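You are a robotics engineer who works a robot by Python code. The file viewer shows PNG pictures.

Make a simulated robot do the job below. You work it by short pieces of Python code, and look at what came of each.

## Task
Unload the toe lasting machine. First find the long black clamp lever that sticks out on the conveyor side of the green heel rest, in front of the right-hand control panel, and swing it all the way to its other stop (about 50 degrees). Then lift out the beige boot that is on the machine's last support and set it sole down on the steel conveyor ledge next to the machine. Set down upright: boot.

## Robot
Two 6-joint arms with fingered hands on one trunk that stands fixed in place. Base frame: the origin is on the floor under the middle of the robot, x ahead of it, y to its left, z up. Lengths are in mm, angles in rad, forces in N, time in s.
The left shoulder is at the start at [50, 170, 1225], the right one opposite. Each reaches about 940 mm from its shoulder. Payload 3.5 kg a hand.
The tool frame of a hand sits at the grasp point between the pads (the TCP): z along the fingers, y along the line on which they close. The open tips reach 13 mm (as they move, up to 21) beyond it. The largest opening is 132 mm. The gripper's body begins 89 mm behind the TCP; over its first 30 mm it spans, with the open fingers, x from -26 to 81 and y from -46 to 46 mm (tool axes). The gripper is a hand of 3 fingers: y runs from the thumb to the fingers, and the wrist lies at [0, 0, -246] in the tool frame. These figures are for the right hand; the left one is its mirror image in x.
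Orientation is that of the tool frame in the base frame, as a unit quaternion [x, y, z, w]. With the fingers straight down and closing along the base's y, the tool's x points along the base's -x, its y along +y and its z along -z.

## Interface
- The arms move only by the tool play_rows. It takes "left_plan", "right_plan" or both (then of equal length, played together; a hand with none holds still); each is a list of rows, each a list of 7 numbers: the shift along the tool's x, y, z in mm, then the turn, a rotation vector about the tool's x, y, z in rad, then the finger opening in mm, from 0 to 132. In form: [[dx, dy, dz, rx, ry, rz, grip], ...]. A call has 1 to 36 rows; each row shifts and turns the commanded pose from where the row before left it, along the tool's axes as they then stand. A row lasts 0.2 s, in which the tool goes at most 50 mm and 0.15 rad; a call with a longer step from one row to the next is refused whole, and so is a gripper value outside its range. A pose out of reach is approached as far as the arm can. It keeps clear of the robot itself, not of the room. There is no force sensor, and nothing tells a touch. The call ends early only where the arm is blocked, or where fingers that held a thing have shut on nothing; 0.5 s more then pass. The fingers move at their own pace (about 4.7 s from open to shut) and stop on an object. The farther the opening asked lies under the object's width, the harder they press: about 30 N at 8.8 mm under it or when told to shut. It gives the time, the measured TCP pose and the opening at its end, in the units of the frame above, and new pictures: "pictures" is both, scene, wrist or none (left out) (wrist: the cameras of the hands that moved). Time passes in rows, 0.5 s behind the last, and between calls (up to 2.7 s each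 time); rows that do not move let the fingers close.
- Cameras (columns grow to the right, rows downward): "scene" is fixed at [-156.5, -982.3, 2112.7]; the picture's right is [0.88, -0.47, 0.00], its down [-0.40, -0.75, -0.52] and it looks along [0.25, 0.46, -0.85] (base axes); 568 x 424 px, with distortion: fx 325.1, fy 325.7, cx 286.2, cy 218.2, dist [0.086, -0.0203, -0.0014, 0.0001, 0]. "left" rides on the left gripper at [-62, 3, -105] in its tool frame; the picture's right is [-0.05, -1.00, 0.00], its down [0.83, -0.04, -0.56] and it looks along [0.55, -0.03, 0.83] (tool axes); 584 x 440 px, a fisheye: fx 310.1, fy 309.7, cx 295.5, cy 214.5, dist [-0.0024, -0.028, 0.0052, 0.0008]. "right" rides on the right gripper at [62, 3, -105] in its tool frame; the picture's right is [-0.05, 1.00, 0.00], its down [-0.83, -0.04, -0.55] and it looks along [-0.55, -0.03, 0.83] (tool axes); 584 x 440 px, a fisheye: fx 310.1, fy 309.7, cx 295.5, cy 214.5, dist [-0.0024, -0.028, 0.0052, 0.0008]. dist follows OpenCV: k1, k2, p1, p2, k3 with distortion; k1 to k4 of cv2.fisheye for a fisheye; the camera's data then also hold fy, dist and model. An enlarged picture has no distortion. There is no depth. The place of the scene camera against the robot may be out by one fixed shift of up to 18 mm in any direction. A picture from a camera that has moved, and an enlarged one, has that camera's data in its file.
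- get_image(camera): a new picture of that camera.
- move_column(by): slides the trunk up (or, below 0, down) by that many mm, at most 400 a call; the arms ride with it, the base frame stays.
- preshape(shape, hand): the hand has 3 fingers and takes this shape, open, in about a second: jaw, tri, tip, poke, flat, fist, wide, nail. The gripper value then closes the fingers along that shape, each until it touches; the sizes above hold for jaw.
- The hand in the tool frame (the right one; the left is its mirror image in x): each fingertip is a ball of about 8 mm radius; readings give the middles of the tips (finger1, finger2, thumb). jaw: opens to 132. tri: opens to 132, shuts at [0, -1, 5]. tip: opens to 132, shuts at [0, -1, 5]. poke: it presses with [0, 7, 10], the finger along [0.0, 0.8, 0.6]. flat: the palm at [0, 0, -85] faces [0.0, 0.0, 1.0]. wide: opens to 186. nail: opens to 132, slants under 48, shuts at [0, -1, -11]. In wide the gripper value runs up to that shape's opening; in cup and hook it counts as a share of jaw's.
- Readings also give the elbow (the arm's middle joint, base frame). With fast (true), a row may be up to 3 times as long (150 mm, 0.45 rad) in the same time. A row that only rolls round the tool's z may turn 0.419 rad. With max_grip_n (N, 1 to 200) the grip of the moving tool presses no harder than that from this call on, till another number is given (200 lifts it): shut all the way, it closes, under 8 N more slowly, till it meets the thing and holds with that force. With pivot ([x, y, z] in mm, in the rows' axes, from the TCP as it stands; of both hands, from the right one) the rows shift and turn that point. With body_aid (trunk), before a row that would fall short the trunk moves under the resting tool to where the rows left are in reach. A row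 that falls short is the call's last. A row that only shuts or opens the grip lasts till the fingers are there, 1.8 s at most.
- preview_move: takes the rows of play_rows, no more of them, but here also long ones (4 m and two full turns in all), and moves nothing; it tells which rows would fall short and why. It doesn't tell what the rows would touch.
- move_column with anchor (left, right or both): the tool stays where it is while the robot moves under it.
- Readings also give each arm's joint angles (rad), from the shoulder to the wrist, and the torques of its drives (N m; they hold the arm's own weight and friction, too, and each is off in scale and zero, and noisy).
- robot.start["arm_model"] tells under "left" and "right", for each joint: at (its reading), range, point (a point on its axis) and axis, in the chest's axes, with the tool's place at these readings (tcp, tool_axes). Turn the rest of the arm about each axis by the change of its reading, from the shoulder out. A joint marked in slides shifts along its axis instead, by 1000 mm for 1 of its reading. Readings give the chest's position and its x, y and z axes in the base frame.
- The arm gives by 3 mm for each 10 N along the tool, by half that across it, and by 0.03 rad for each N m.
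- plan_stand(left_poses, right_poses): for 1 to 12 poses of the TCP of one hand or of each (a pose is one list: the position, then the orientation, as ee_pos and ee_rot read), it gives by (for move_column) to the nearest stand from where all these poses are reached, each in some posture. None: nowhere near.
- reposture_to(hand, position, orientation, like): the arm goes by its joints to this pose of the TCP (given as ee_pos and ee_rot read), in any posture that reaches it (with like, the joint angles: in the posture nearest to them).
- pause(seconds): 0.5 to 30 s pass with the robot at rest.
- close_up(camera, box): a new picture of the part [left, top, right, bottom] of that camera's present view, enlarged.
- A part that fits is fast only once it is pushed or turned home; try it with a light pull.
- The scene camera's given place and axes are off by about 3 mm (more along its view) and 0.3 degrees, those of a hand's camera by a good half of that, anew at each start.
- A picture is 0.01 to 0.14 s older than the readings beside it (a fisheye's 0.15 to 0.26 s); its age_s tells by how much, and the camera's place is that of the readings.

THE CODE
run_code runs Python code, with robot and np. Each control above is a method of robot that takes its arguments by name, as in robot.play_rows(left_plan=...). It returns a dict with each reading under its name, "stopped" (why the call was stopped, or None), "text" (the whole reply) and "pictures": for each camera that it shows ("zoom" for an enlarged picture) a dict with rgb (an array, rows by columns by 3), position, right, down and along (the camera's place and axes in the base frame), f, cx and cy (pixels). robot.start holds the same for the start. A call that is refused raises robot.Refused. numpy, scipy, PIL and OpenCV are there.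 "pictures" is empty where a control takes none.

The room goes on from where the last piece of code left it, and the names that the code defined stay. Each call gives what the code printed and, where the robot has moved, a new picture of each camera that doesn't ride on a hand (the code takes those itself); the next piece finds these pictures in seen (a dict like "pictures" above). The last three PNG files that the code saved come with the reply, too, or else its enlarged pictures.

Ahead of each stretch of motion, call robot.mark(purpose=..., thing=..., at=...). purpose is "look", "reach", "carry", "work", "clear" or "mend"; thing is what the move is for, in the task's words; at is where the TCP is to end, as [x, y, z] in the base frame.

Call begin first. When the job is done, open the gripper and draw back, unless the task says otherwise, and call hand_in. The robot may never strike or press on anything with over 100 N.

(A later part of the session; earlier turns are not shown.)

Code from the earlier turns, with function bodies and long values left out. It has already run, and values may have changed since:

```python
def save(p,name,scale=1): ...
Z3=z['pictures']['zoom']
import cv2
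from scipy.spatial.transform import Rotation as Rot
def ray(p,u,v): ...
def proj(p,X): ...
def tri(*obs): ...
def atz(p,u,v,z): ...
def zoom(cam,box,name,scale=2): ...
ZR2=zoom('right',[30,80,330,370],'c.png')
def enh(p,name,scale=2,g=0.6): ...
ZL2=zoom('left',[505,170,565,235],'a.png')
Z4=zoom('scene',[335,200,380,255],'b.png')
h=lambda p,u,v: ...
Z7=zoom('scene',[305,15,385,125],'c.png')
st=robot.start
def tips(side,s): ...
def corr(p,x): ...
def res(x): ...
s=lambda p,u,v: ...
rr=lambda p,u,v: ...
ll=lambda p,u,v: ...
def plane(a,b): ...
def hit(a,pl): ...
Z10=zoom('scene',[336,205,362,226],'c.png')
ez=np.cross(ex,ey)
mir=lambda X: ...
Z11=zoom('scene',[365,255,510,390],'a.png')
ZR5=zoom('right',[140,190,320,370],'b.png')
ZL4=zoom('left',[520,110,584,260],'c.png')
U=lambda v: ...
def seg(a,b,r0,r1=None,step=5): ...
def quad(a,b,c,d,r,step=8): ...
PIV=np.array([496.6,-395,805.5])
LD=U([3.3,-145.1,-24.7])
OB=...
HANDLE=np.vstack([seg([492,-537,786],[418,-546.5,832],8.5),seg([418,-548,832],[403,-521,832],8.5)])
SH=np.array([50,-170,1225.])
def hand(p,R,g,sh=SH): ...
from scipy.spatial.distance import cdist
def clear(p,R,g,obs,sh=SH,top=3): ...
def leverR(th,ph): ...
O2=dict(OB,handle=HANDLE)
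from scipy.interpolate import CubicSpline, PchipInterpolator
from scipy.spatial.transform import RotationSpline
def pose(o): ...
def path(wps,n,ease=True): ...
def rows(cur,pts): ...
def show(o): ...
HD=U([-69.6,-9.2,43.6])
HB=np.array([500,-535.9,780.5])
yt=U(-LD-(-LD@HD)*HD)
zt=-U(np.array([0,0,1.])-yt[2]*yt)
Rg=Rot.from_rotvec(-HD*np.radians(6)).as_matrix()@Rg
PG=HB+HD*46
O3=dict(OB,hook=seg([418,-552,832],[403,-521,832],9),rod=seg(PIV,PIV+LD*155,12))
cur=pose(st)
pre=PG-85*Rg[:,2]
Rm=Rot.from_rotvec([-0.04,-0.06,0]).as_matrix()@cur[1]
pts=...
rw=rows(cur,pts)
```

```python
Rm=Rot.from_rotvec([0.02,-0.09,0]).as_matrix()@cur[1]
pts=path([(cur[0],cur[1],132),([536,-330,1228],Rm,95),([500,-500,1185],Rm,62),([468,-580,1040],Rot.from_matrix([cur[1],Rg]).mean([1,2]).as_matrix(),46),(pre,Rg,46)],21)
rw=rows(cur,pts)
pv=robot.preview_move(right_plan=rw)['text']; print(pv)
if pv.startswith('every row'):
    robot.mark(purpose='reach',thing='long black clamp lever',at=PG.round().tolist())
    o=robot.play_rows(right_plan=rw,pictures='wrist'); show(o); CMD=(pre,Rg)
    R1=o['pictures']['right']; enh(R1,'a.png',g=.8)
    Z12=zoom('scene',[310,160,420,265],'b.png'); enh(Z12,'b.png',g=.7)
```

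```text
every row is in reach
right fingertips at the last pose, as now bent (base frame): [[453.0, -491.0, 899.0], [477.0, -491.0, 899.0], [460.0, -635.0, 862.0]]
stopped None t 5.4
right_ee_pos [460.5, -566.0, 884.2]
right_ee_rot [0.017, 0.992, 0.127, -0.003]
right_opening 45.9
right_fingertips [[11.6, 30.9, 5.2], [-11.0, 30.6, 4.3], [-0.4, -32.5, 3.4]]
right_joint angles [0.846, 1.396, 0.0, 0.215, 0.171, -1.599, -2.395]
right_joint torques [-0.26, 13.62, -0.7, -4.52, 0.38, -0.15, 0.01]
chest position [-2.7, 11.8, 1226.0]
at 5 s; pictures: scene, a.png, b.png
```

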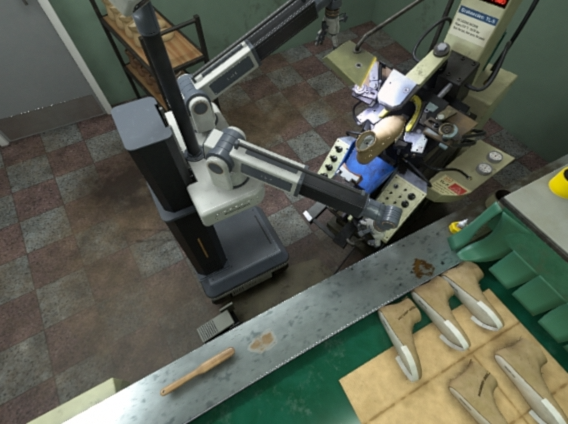

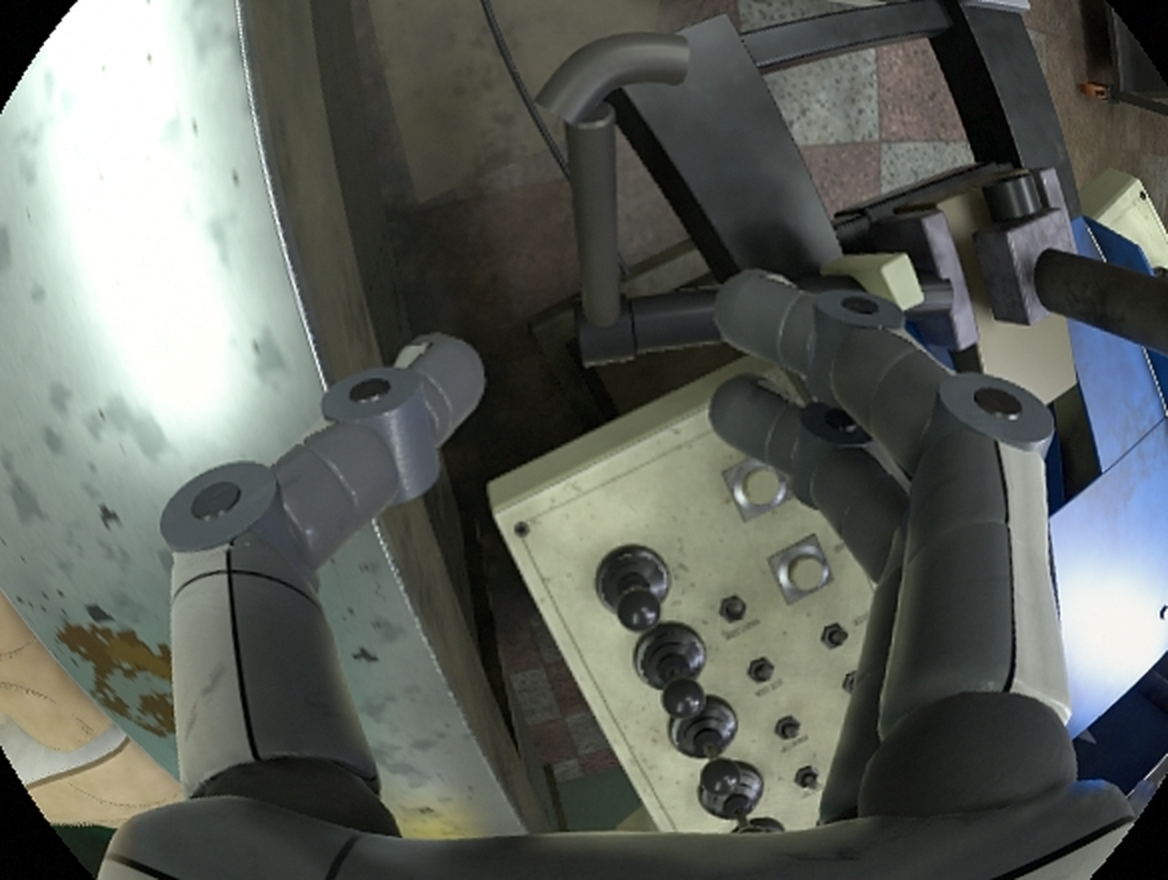

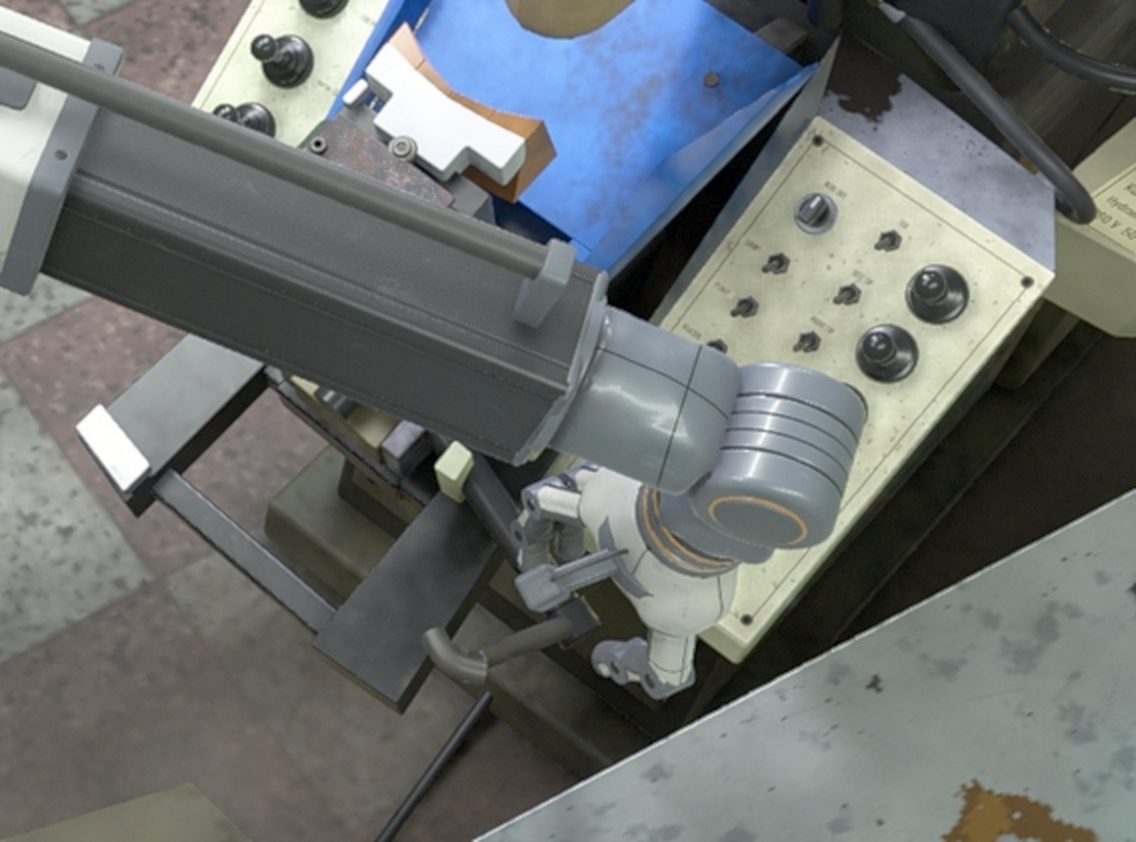

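```python
ZR6=zoom('right',[240,5,400,200],'a.png'); enh(ZR6,'a.png',g=.6)
ZR7=zoom('right',[395,80,530,210],'b.png'); enh(ZR7,'b.png',g=.6)
Z13=zoom('scene',[345,205,395,255],'c.png'); enh(Z13,'c.png',g=.6)
p1,Rr1=pose(o)
for uv in [(216,498),(370,389),(998,402),(857,304)]:
    x=13 if uv[0]<500 else 26
    X=hit(h(R1,*uv),(p1+Rr1[:,0]*x,Rr1[:,0])); print(uv,(Rr1.T@(X-p1)).round(1))
print('count0',proj(R1,[576.4,-475.2,802.6])*2+.5,'ball',proj(R1,[582.2,-547,846.3])*2+.5,'spot',proj(R1,[[508,-731.7,821],[554.8,-771.4,821]])*2+.5)
print('ledge edge',atz(*h(R1,260,180),821),atz(*h(R1,325,390),821))
```

```text
(216, 498) [ 13.  -52.6 -47.4]
(370, 389) [ 13.  -36.3 -18.9]
(998, 402) [ 26.   50.7 -51.5]
(857, 304) [ 26.   42.4 -22.3]
count0 [[764.063 488.342]] ball [[642.478 614.293]] spot [[114.154 521.585]
 [104.062 619.229]]
ledge edge [ 413.6 -634.8  821. ] [ 478.8 -633.   821. ]
at 5 s; pictures: a.png, b.png, c.png
```

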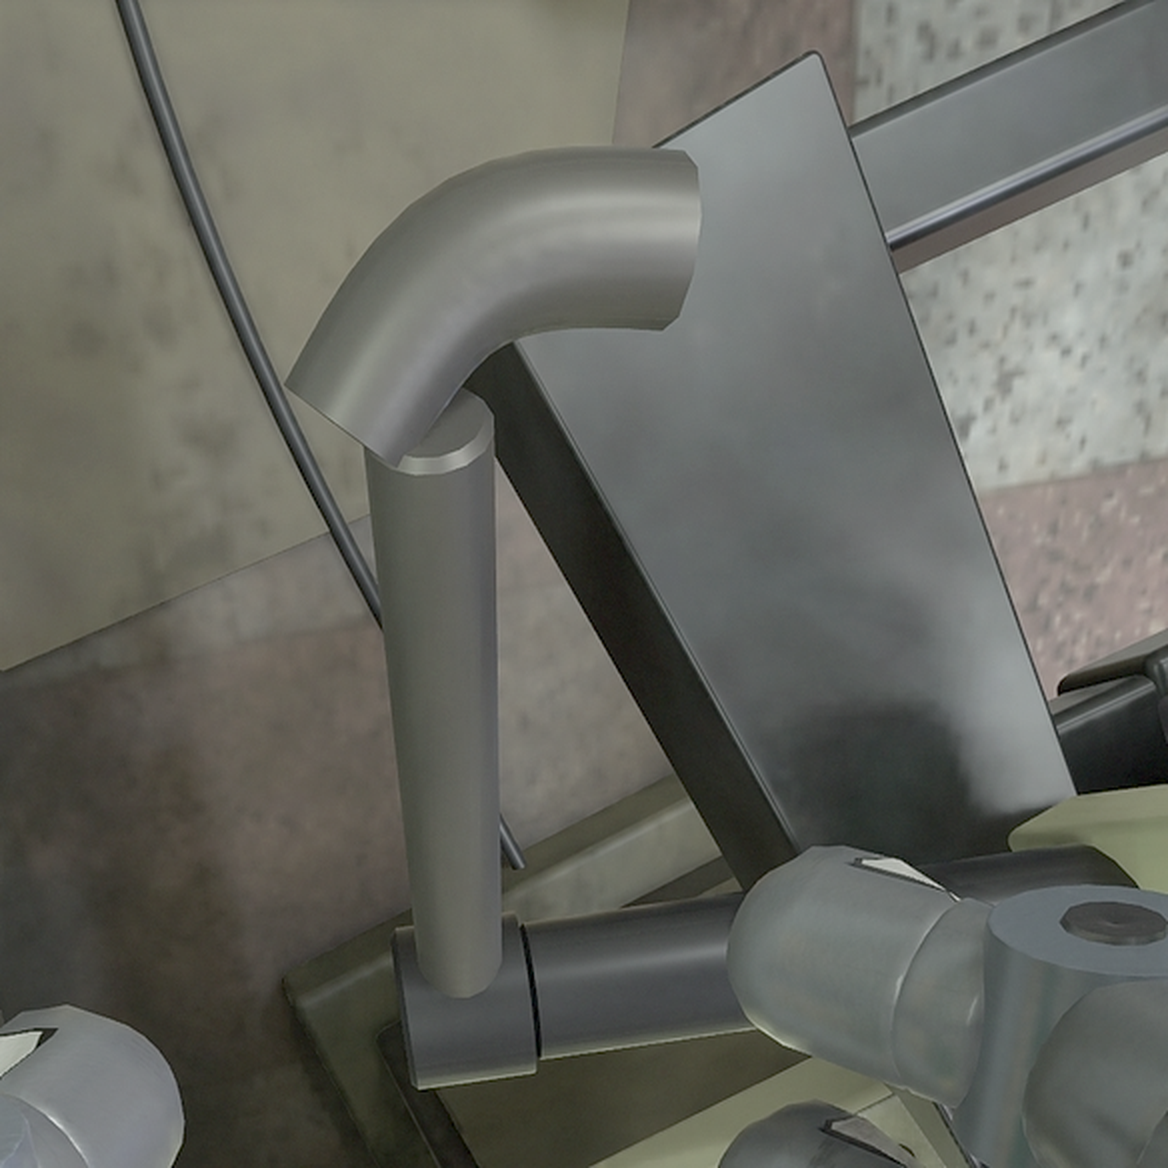

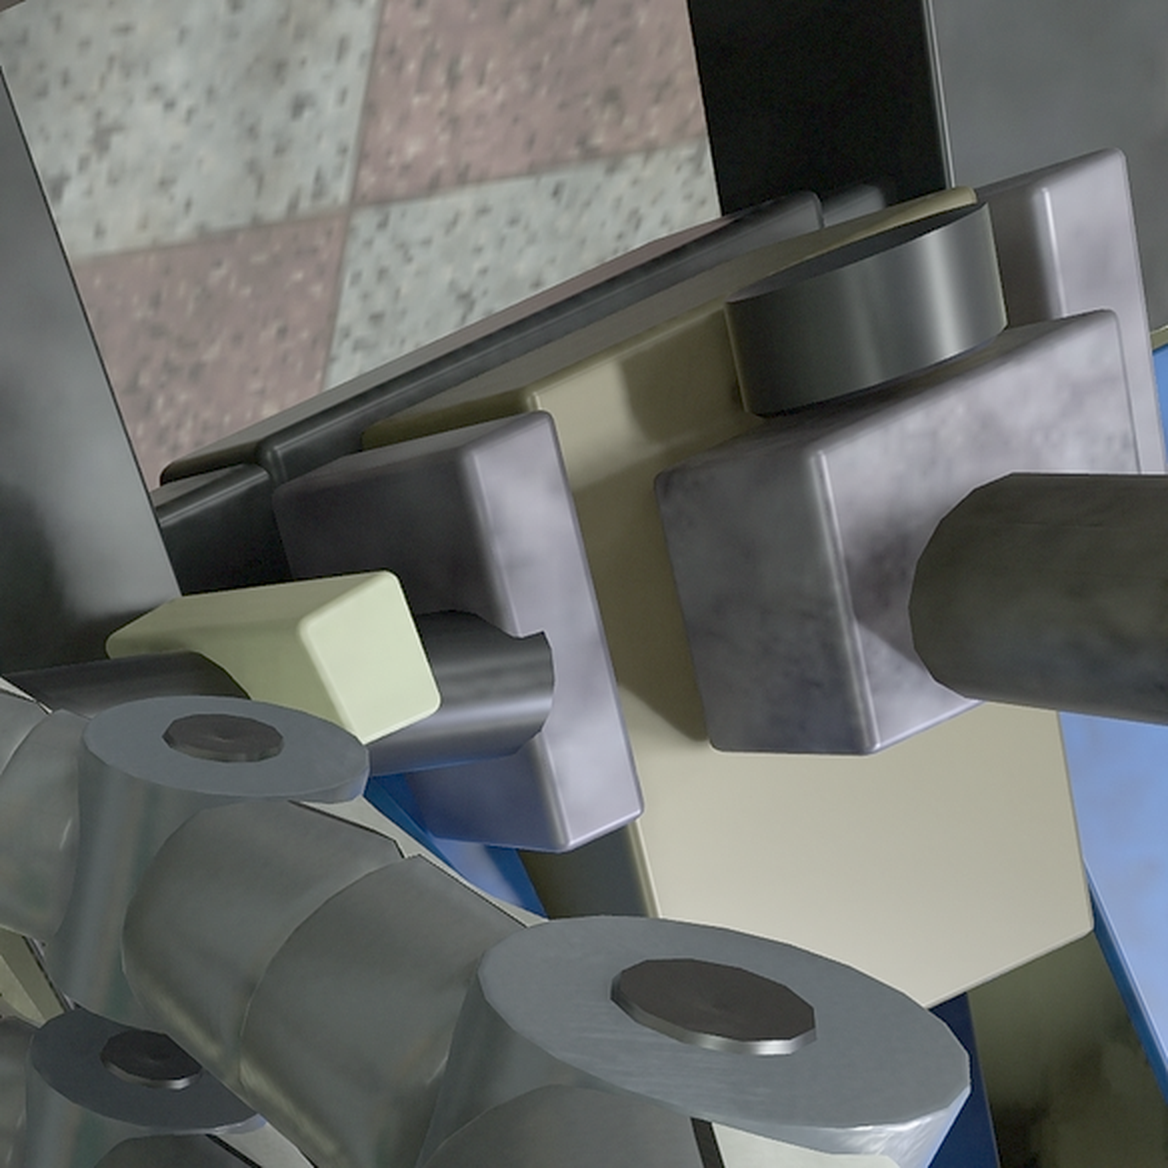

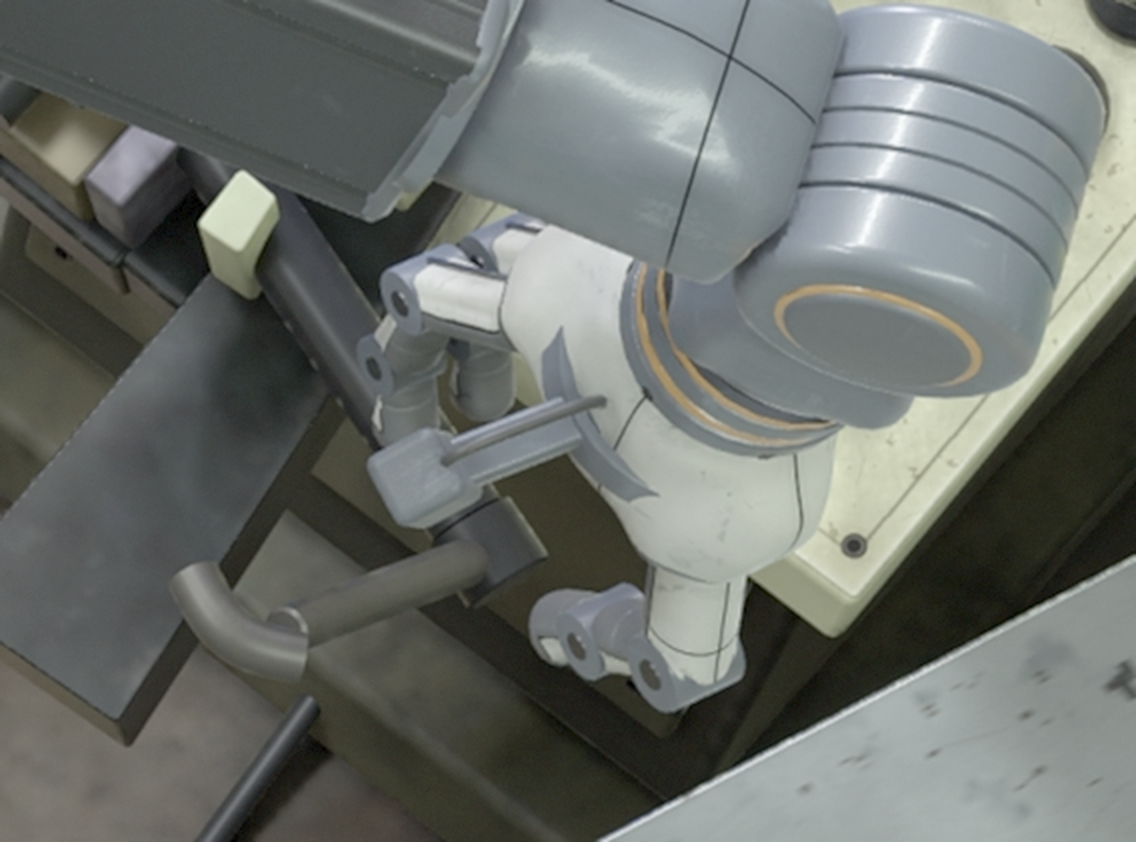

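```python
print('cap',tri(h(ZR6,430,430),s(Z13,290,628),ll(ZL2,920,862)))
print('base',tri(h(ZR6,459,968),s(Z13,470,562),ll(ZL2,906,452)))
print('blk1',tri(h(ZR7,301,621),s(Z4,459,306),ll(ZL2,570,574)),tri(h(ZR7,393,573),s(Z4,421,279),ll(ZL2,500,588)))
plR=plane(h(ZR6,535,992),h(ZR7,440,690))
for uv in [(437,203),(560,385),(670,549),(705,603)]: print('lever',uv,hit(s(Z4,*uv),plR))
for uv in [(570,429),(830,412)]: print('leverL',uv,hit(ll(ZL2,*uv),plR))
print('inner end top',tri(h(ZR7,543,633),s(Z10,488,322)))
print('purpleR',tri(h(ZR7,466,452),s(Z10,380,475)),tri(h(ZR7,566,848),ll(ZL2,464,400)))
print(proj(ZR6,[HB+HD*k for k in (12,46,95)])*2+.5)
print(proj(ZR6,[p1+Rr1[:,2]*85])*2+.5, ZR6['f'])
```

```text
cap (array([ 413.6, -547.9,  834.3]), [1.1, 1.1, 0.4])
base (array([ 490.3, -537.8,  785.3]), [0.8, 0.6, 0.3])
blk1 (array([ 473.8, -440.7,  819.6]), [1.3, 0.7, 0.7]) (array([ 469.6, -427.7,  819.3]), [1.1, 0.8, 0.9])
lever (437, 203) [ 374.5 -510.4 1051.4]
lever (560, 385) [ 379.2 -562.4 1035.7]
lever (670, 549) [ 390.1 -603.5 1007.4]
lever (705, 603) [ 404.2 -609.8  976.1]
leverL (570, 429) [ 496.1 -450.3  793.3]
leverL (830, 412) [ 497.9 -518.6  782. ]
inner end top (array([ 484.6, -394.8,  812.9]), [0.9, 0.9])
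purpleR (array([ 461. , -405. ,  802.6]), [0.7, 0.7]) (array([ 514. , -390.4,  822.1]), [0.9, 0.9])
[[467.887 972.348]
 [461.237 826.762]
 [446.671 507.862]]
[[429.328 818.401]] 721.8
at 5 s; pictures: none, as the robot has not moved
```

```python
HA=np.array([490.3,-537.8,785.3]); HD=U(np.array([413.6,-547.9,834.3])-HA)
PH=HA+HD*39+np.array([0,-0.7,0])
Rg2=Rot.from_rotvec(HD*np.radians(3)).as_matrix()@Rg
PG=PH+6*Rg2[:,2]; print(PH,PG,Rg2[:,2])
cur=pose(o)
pts=path([(cur[0],cur[1],46),(PG,Rg2,38)],6)
rw=rows(cur,pts)+[[0,0,0,0,0,0,0]]
robot.mark(purpose='reach',thing='long black clamp lever',at=PG.round().tolist())
o=robot.play_rows(right_plan=rw,pictures='wrist',max_grip_n=30); show(o); og=o
R2=o['pictures']['right']; enh(R2,'a.png',g=.7)
Z14=zoom('scene',[335,200,380,255],'b.png'); enh(Z14,'b.png')
```

```text
[ 457.635 -542.801  806.168] [ 457.606 -541.526  800.305] [-0.005  0.213 -0.977]
stopped None t 9.1
right_ee_pos [458.6, -538.6, 799.7]
right_ee_rot [0.001, 0.994, 0.11, -0.002]
right_opening 4.7
right_fingertips [[12.2, 0.0, 1.8], [-12.6, 8.4, 4.9], [-0.1, -12.5, 2.5]]
right_joint angles [0.81, 1.258, 0.0, 0.208, 0.155, -1.433, -2.414]
right_joint torques [-0.87, 16.13, -0.38, -9.0, 1.23, -0.25, 0.01]
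chest position [-2.5, 11.5, 1225.9]
at 9 s; pictures: scene, a.png, b.png
```

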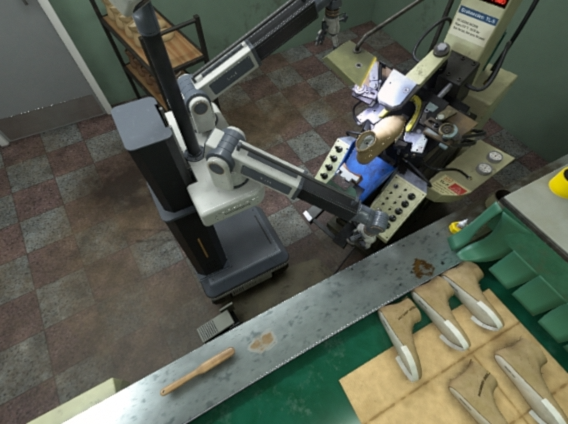

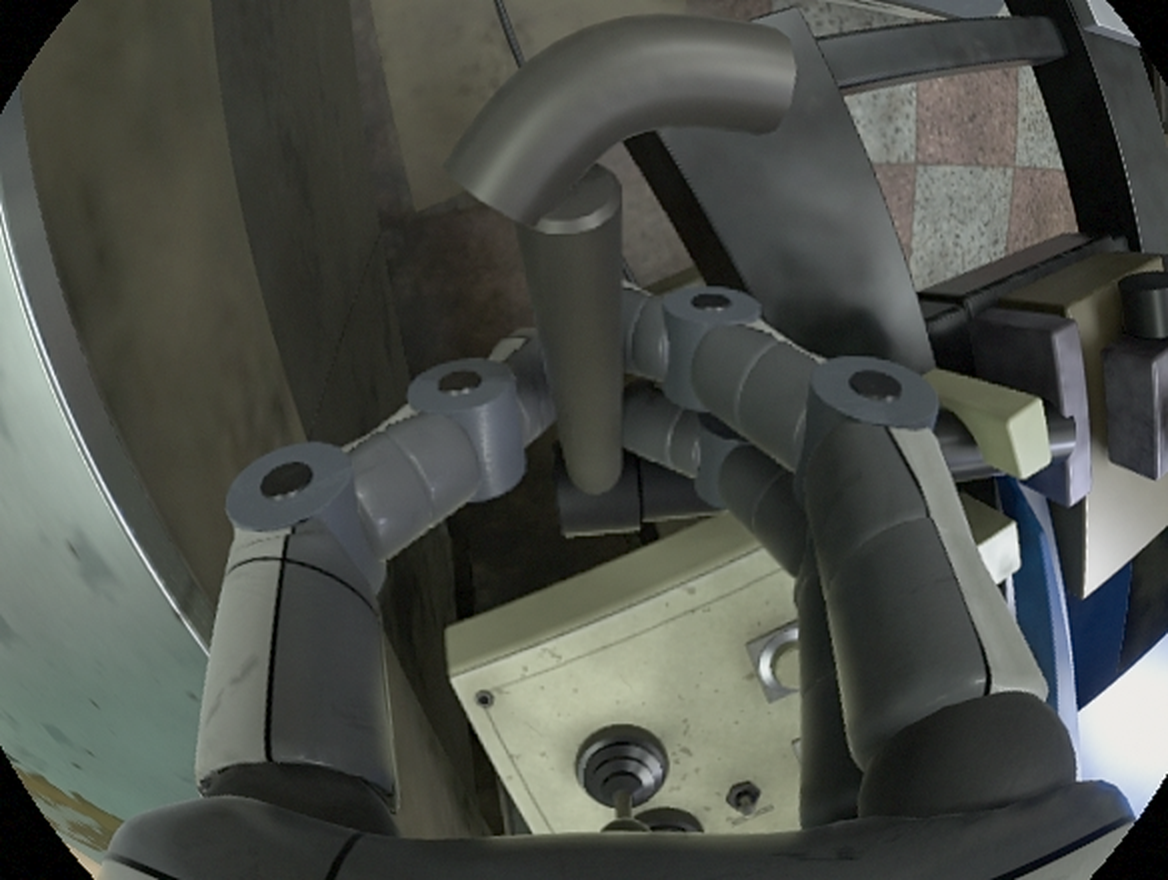

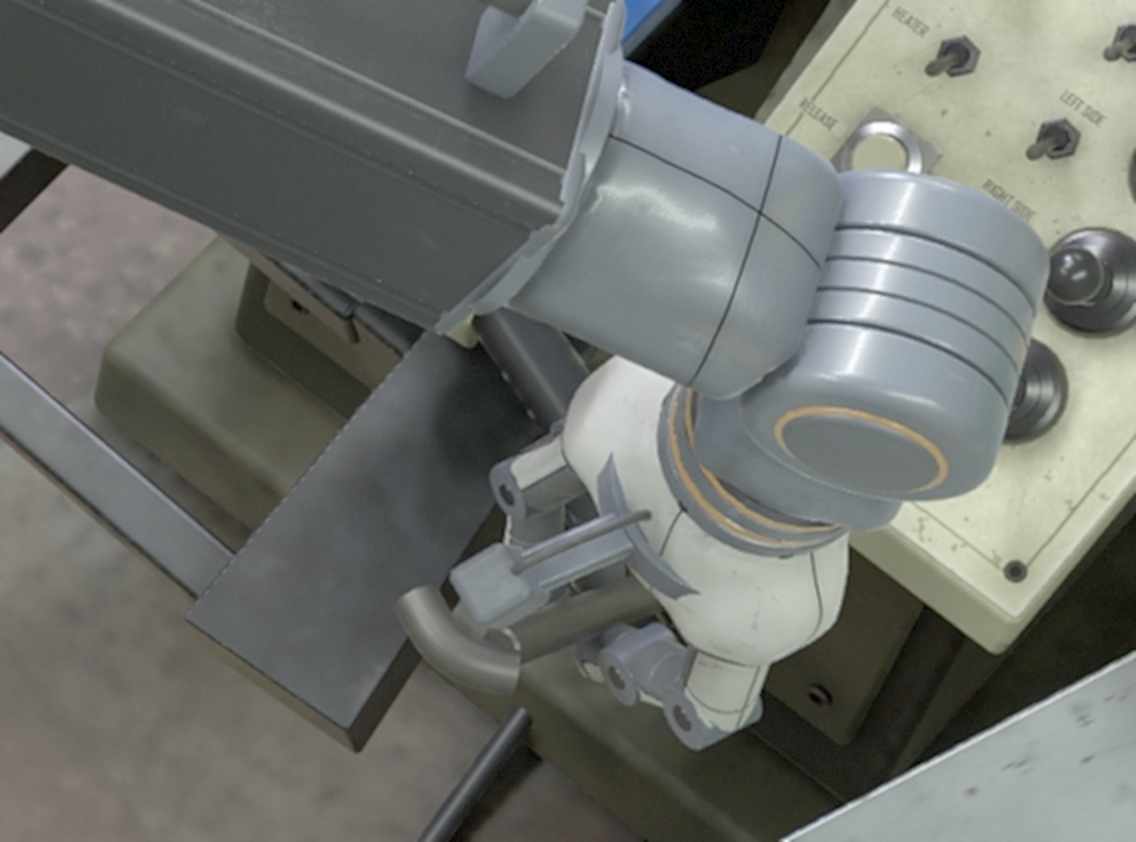

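```python
PIV=np.array([494,-395,803.])
ZLa=zoom('left',[505,170,565,235],'c.png')
tH=U(np.cross(-ez,PH-PIV)); print(tH)
CMD=(PG.copy(),Rg2.copy())
def go(pts,extra=[],**k):
    global CMD,o
    rw=rows(CMD,pts)+extra
    o=robot.play_rows(right_plan=rw,pictures='wrist',**k); CMD=(pts[-1][0].copy(),pts[-1][1].copy()); show(o)
    p,R=pose(o); print('err',(p-CMD[0]).round(1),Rot.from_matrix(R@CMD[1].T).as_rotvec().round(3))
    return o
d=tH*5+ez*4; print(d)
robot.mark(purpose='work',thing='long black clamp lever',at=(PG+d).round().tolist())
o=go([(PG+d*.5,Rg2,0),(PG+d,Rg2,0)])
R3=o['pictures']['right']; enh(R3,'a.png',g=.7)
Z15=zoom('scene',[335,200,380,255],'b.png'); enh(Z15,'b.png')
ZLb=zoom('left',[505,170,565,235],'c.png'); enh(ZLb,'c.png')
```

```text
[-0.927  0.222 -0.303]
[-5.952  0.738  2.244]
stopped None t 10.0
right_ee_pos [456.4, -539.1, 798.7]
right_ee_rot [0.0, 0.994, 0.111, 0.0]
right_opening 3.7
right_fingertips [[12.6, -2.4, 0.3], [-11.5, 7.2, 4.8], [0.4, -11.3, 3.2]]
right_joint angles [0.813, 1.257, 0.0, 0.204, 0.157, -1.431, -2.421]
right_joint torques [0.91, 18.05, -0.72, -17.51, 0.27, -1.91, 0.11]
chest position [-0.8, 9.5, 1226.1]
err [ 4.7  1.7 -3.8] [ 0.008 -0.005  0.002]
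at 10 s; pictures: scene, a.png, b.png, c.png
```

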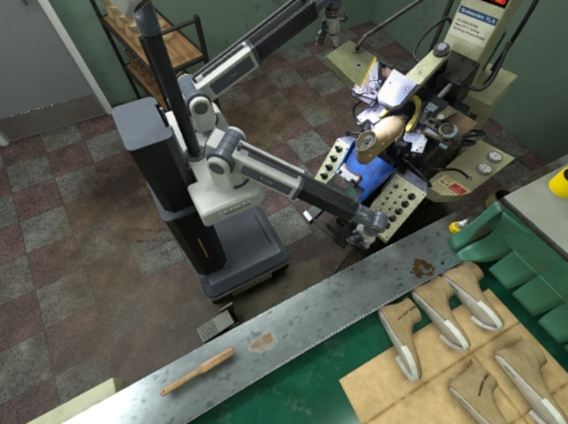

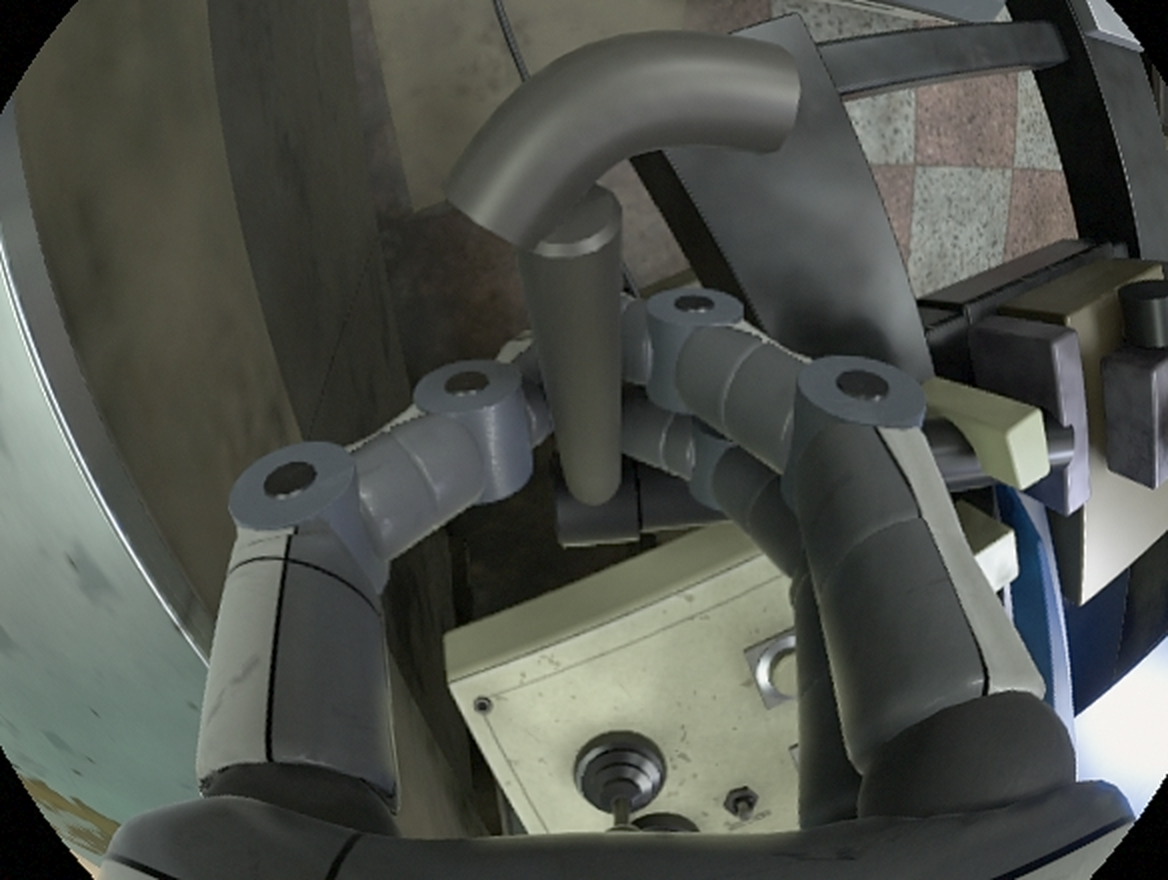

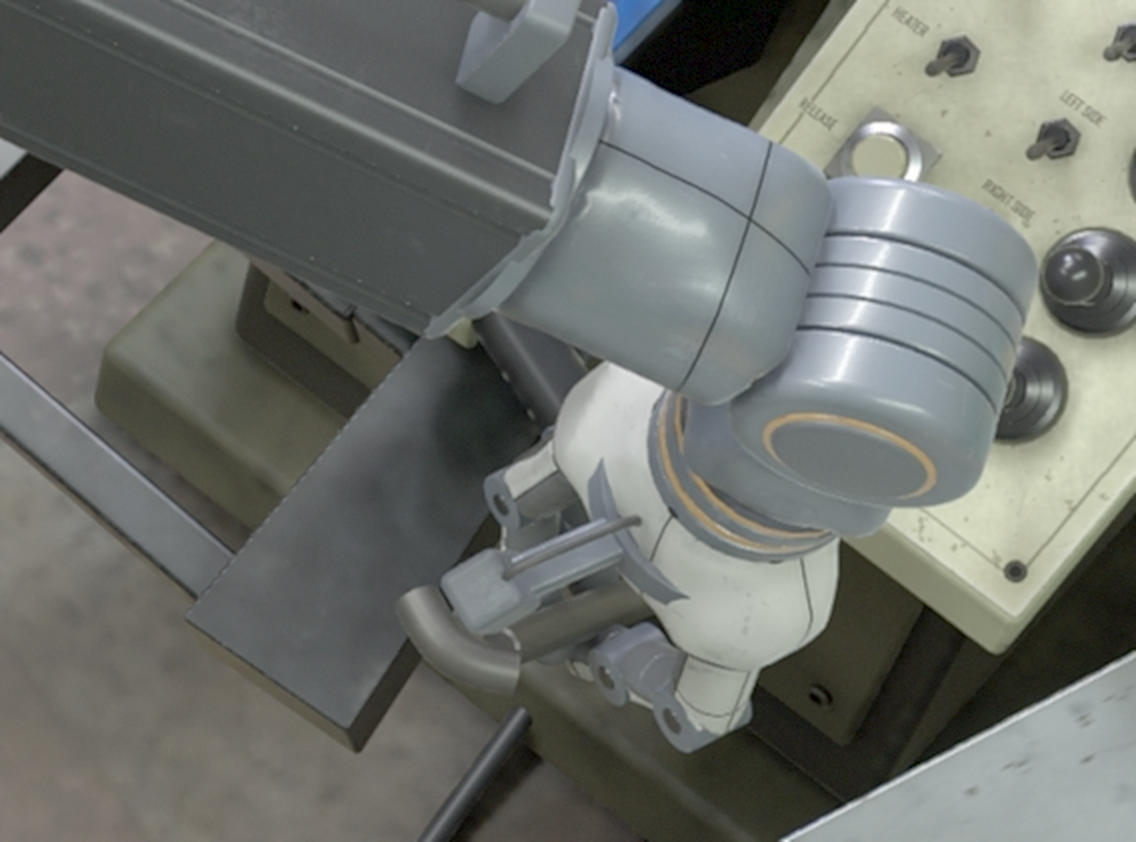

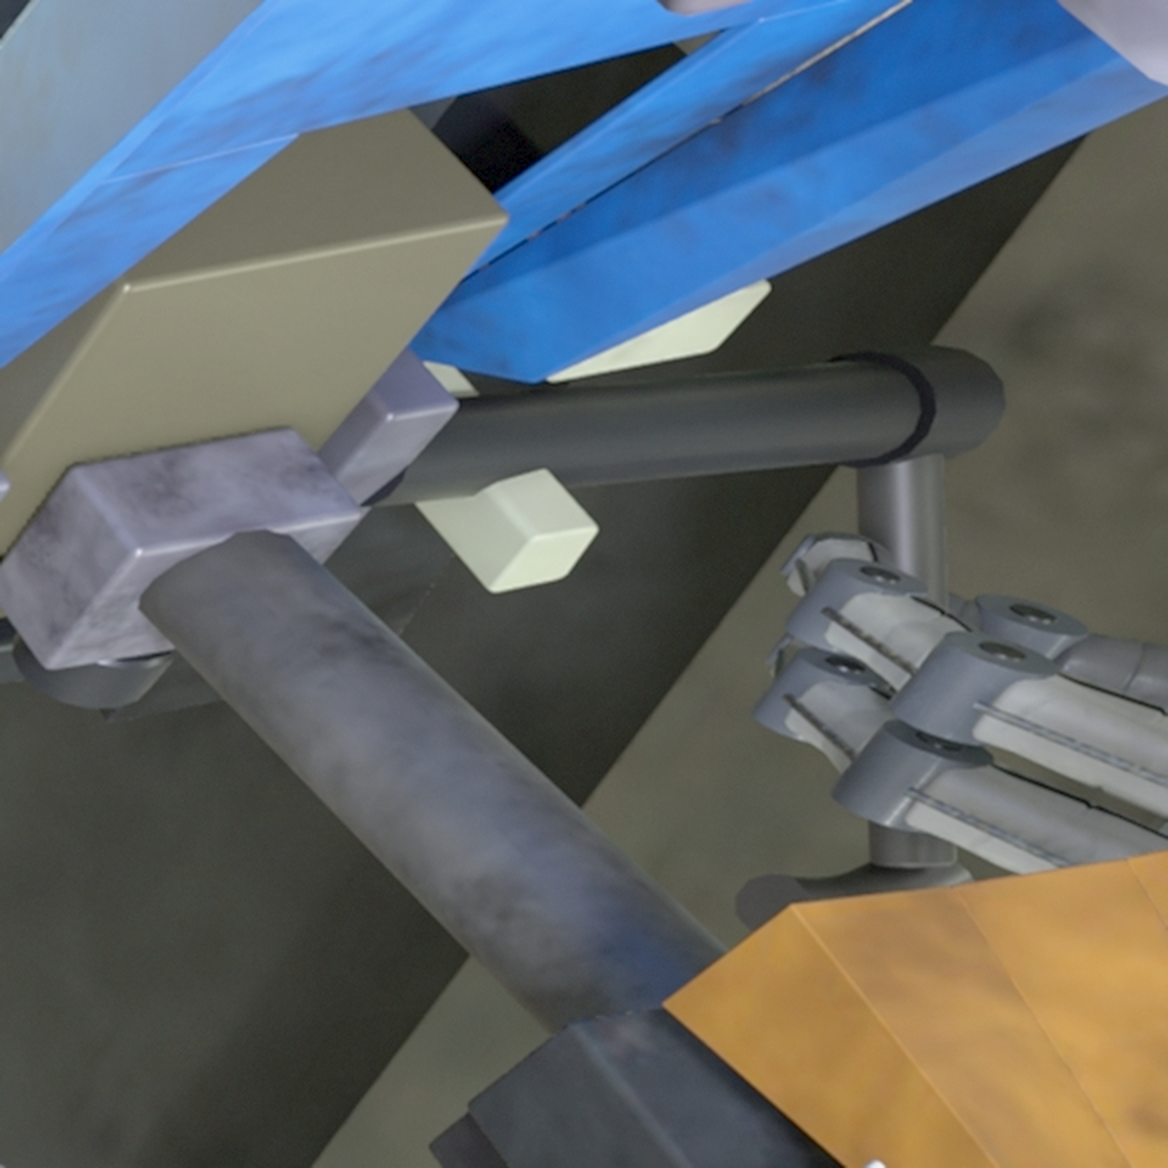

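```python
AM=robot.start['arm_model']['right']
def fk(o):
    q=np.array(o['right_joint angles']); dq=q-np.array(AM['at']); T=np.eye(4); out=[]
    for i in range(7):
        a=np.array(AM['axis'][i],float); p=np.array(AM['point'][i],float)
        out.append((T[:3,:3]@p+T[:3,3],T[:3,:3]@a))
        M=np.eye(4)
        if AM['slides'][i]: M[:3,3]=a*dq[i]*1000
        else: R=Rot.from_rotvec(a*dq[i]).as_matrix(); M[:3,:3]=R; M[:3,3]=p-R@p
        T=T@M
    return out,T[:3,:3]@np.array(AM['tcp'])+T[:3,3]
def force(o,t0):
    J,tcp=fk(o); A=np.array([a if AM['slides'][i] else np.cross(a,(tcp-p)/1000) for i,(p,a) in enumerate(J)])
    w=1/np.array([.5,.6,1,1.5,.2,.2,.2]); dt=np.array(o['right_joint torques'])-t0
    return np.linalg.lstsq(A*w[:,None],dt*w,rcond=None)[0].round(1)
T0=np.array([-0.26,13.0,-0.7,-7.8,0.35,-0.15,0])
print(force(og,T0),force(o,T0))
def shift(A,B,box):
    x0,y0,x1,y1=[b//2 for b in box]
    a=cv2.cvtColor(np.asarray(A['rgb']).astype('uint8'),cv2.COLOR_RGB2GRAY).astype('float32')[y0:y1,x0:x1]
    b=cv2.cvtColor(np.asarray(B['rgb']).astype('uint8'),cv2.COLOR_RGB2GRAY).astype('float32')[y0:y1,x0:x1]
    W=np.eye(2,3,dtype='float32'); cc,W=cv2.findTransformECC(a,b,W,cv2.MOTION_TRANSLATION,(3,100,1e-6),None,3); return W[:,2].round(3),round(cc,3)
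for B in (Z14,Z15): print(shift(Z4,B,(385,580,436,660)),shift(Z4,B,(436,648,525,700)),shift(Z4,B,(170,590,370,760)),shift(Z4,B,(485,340,540,420)))
```

```text
[1.9 0.9 5.4] [-5.2  2.1 13.3]
(array([-0.062,  0.017], dtype=float32), 0.986) (array([-0.062,  0.62 ], dtype=float32), 0.972) (array([-0.924,  0.92 ], dtype=float32), 0.822) (array([-0.161,  0.119], dtype=float32), 0.993)
(array([ 0.008, -0.037], dtype=float32), 0.985) (array([0.089, 0.597], dtype=float32), 0.971) (array([-0.888,  0.925], dtype=float32), 0.82) (array([-0.185,  0.058], dtype=float32), 0.993)
at 10 s; pictures: none, as the robot has not moved
```

```python
LD=U([3.6,-145,-24.3]); HB=np.array([498.6,-536.5,779.6])
P0=np.array([456.6,-540.5,799.3])
def about(c,a,deg,p,R):
    Q=Rot.from_rotvec(U(a)*np.radians(deg)).as_matrix(); return c+Q@(p-c),Q@R
pts=[about(HB,LD,a,P0,Rg2)+(0,) for a in (3,6,9)]
print(pts[-1][0])
robot.mark(purpose='work',thing='long black clamp lever',at=pts[-1][0].round().tolist())
o=go(pts); print(force(o,T0))
R4=o['pictures']['right']; enh(R4,'a.png',g=.7)
Z16=zoom('scene',[335,200,380,255],'b.png'); enh(Z16,'b.png')
ZLc=zoom('left',[505,170,565,235],'c.png'); enh(ZLc,'c.png')
```

```text
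[ 453.975 -539.436  792.565]
stopped None t 11.1
right_ee_pos [453.8, -537.7, 790.9]
right_ee_rot [0.003, 0.991, 0.113, 0.072]
right_opening 1.9
right_fingertips [[11.6, -3.2, -0.5], [-12.0, 3.5, 3.0], [0.3, -5.6, 0.3]]
right_joint angles [0.859, 1.227, 0.0, 0.183, 0.269, -1.323, -2.499]
right_joint torques [-1.72, 17.28, -0.26, -8.55, 1.92, 0.28, 0.11]
chest position [-2.7, 10.2, 1225.3]
err [-0.2  1.7 -1.7] [0.008 0.007 0.008]
[4.6 0.7 6.4]
at 11 s; pictures: scene, a.png, b.png, c.png
```

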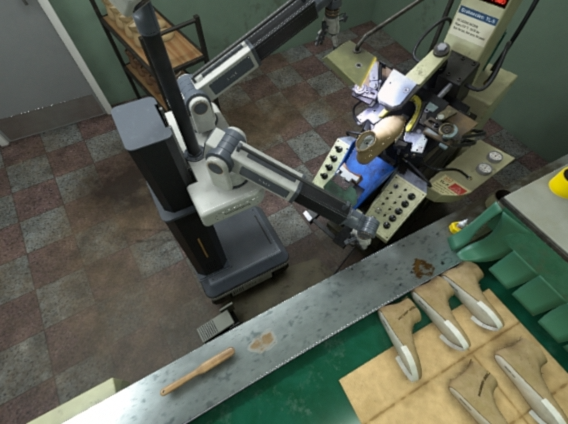

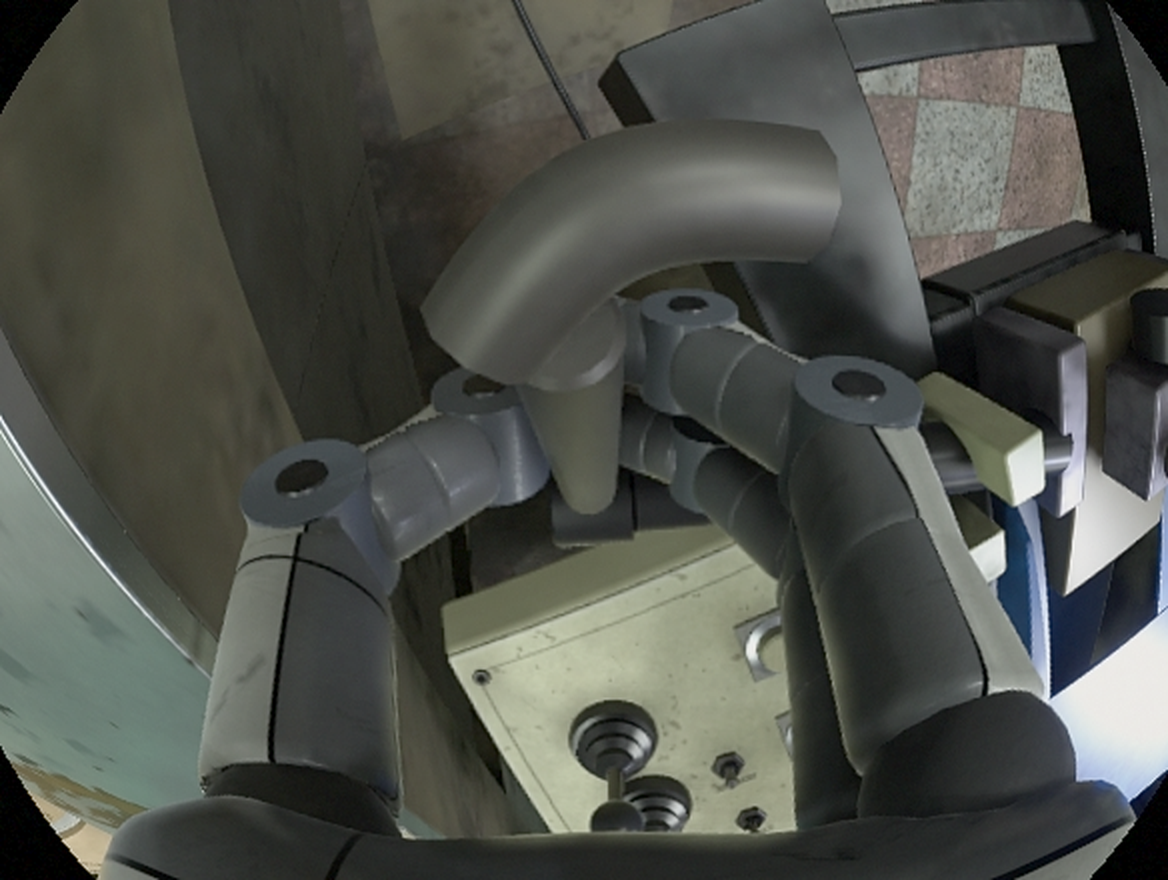

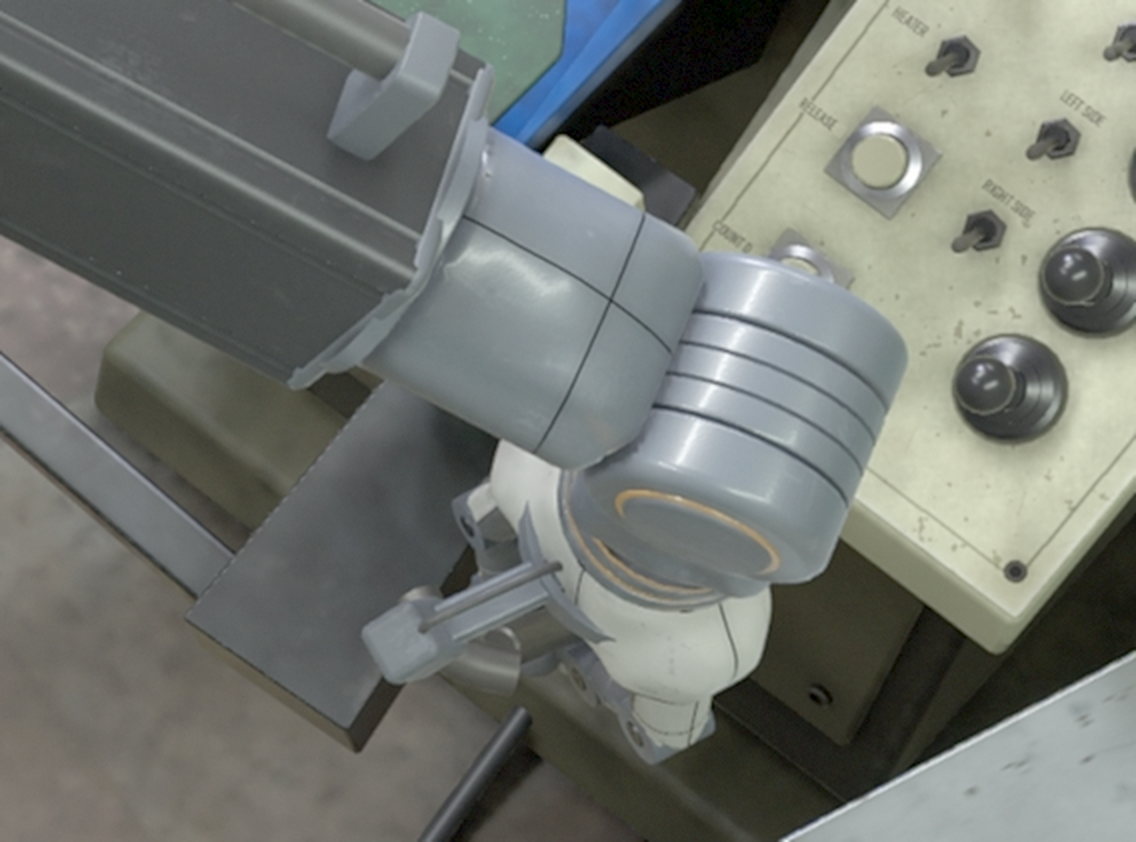

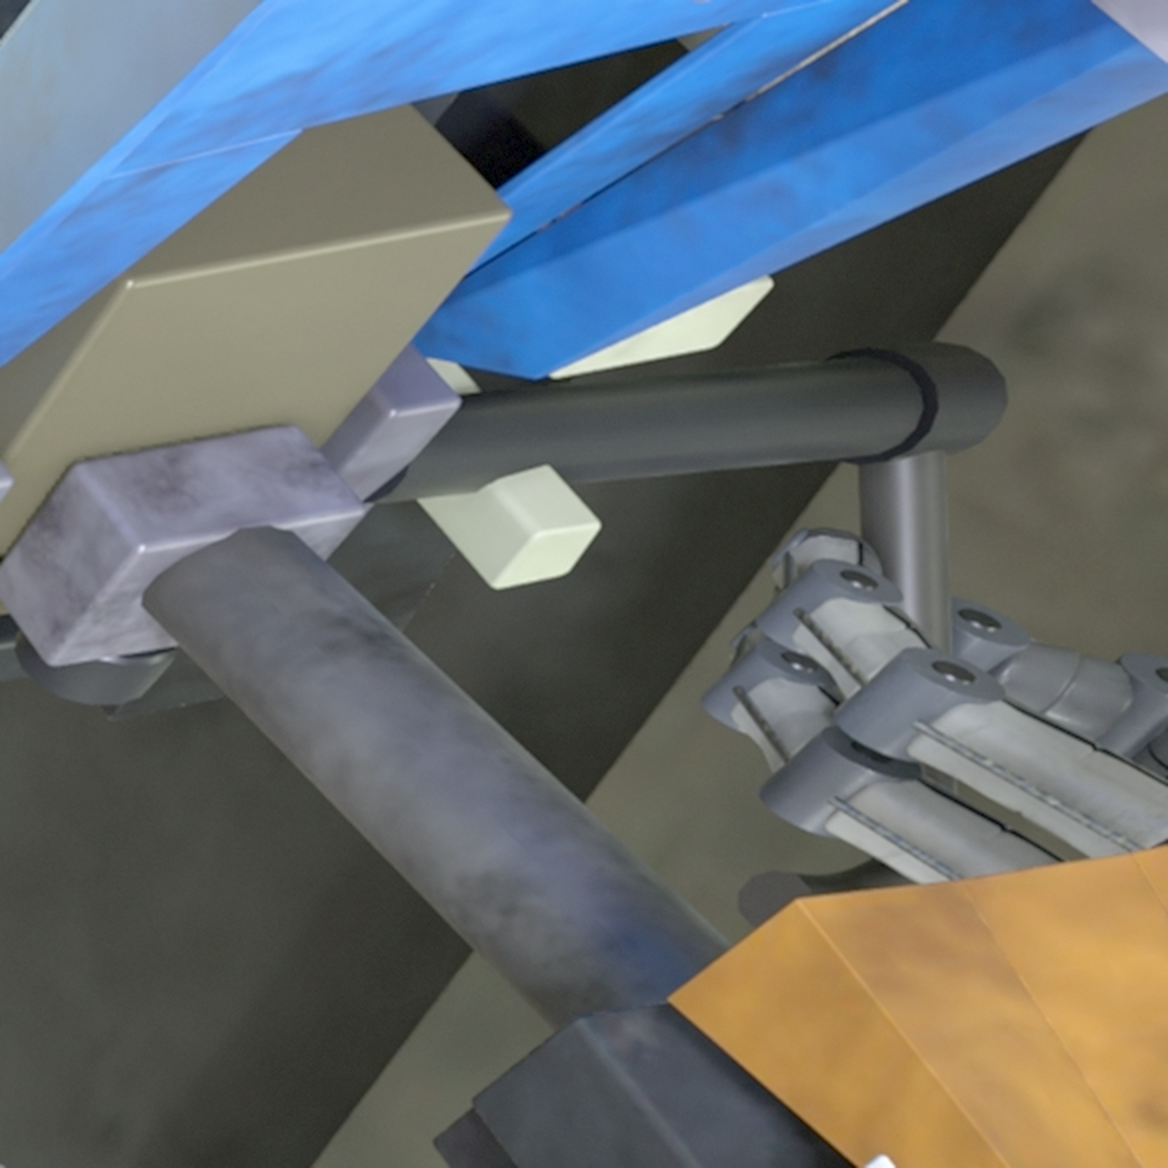

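```python
PH=HA+HD*57+np.array([0,0.8,0])
Rg3=Rot.from_rotvec(-LD*np.radians(9)).as_matrix()@Rg2
PG3=PH-6.0*Rg3[:,2]
print(PH,PG3,Rg3[:,2],clear(PG3,Rg3,26,O3,top=4),np.linalg.norm(PG3-246*Rg3[:,2]-SH))
pts=[(CMD[0],CMD[1],26)]+path([(CMD[0],CMD[1],26),(PG3,Rg3,26)],4)
robot.mark(purpose='mend',thing='long black clamp lever',at=PG3.round().tolist())
o=go(pts,extra=[[0,0,0,0,0,0,0]]); print(force(o,T0))
R5=o['pictures']['right']; enh(R5,'a.png',g=.7)
Z17=zoom('scene',[335,200,380,255],'b.png'); enh(Z17,'b.png')
ZLd=zoom('left',[505,170,565,235],'c.png'); enh(ZLd,'c.png')
```

```text
[ 442.559 -543.287  815.8  ] [ 443.524 -544.527  821.59 ] [-0.161  0.207 -0.965] [(6.7, 'fing', 'hook'), (35.8, 'fing', 'rod'), (44.1, 'fing', 'ledge'), (49.4, 'arm', 'green')] 629.3548948167584
stopped None t 15.0
right_ee_pos [445.1, -541.6, 822.0]
right_ee_rot [-0.003, 0.991, 0.106, -0.081]
right_opening 9.7
right_fingertips [[12.1, 6.2, 4.6], [-11.8, 4.2, 3.2], [0.3, -16.1, 3.3]]
right_joint angles [0.782, 1.297, 0.0, 0.218, 0.04, -1.569, -2.365]
right_joint torques [-0.23, 13.77, -0.4, -8.41, 0.4, -0.63, 0.05]
chest position [-2.5, 10.4, 1225.3]
err [1.6 2.9 0.4] [ 0.003  0.    -0.   ]
[-0.7  0.8  2.2]
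at 15 s; pictures: scene, a.png, b.png, c.png
```

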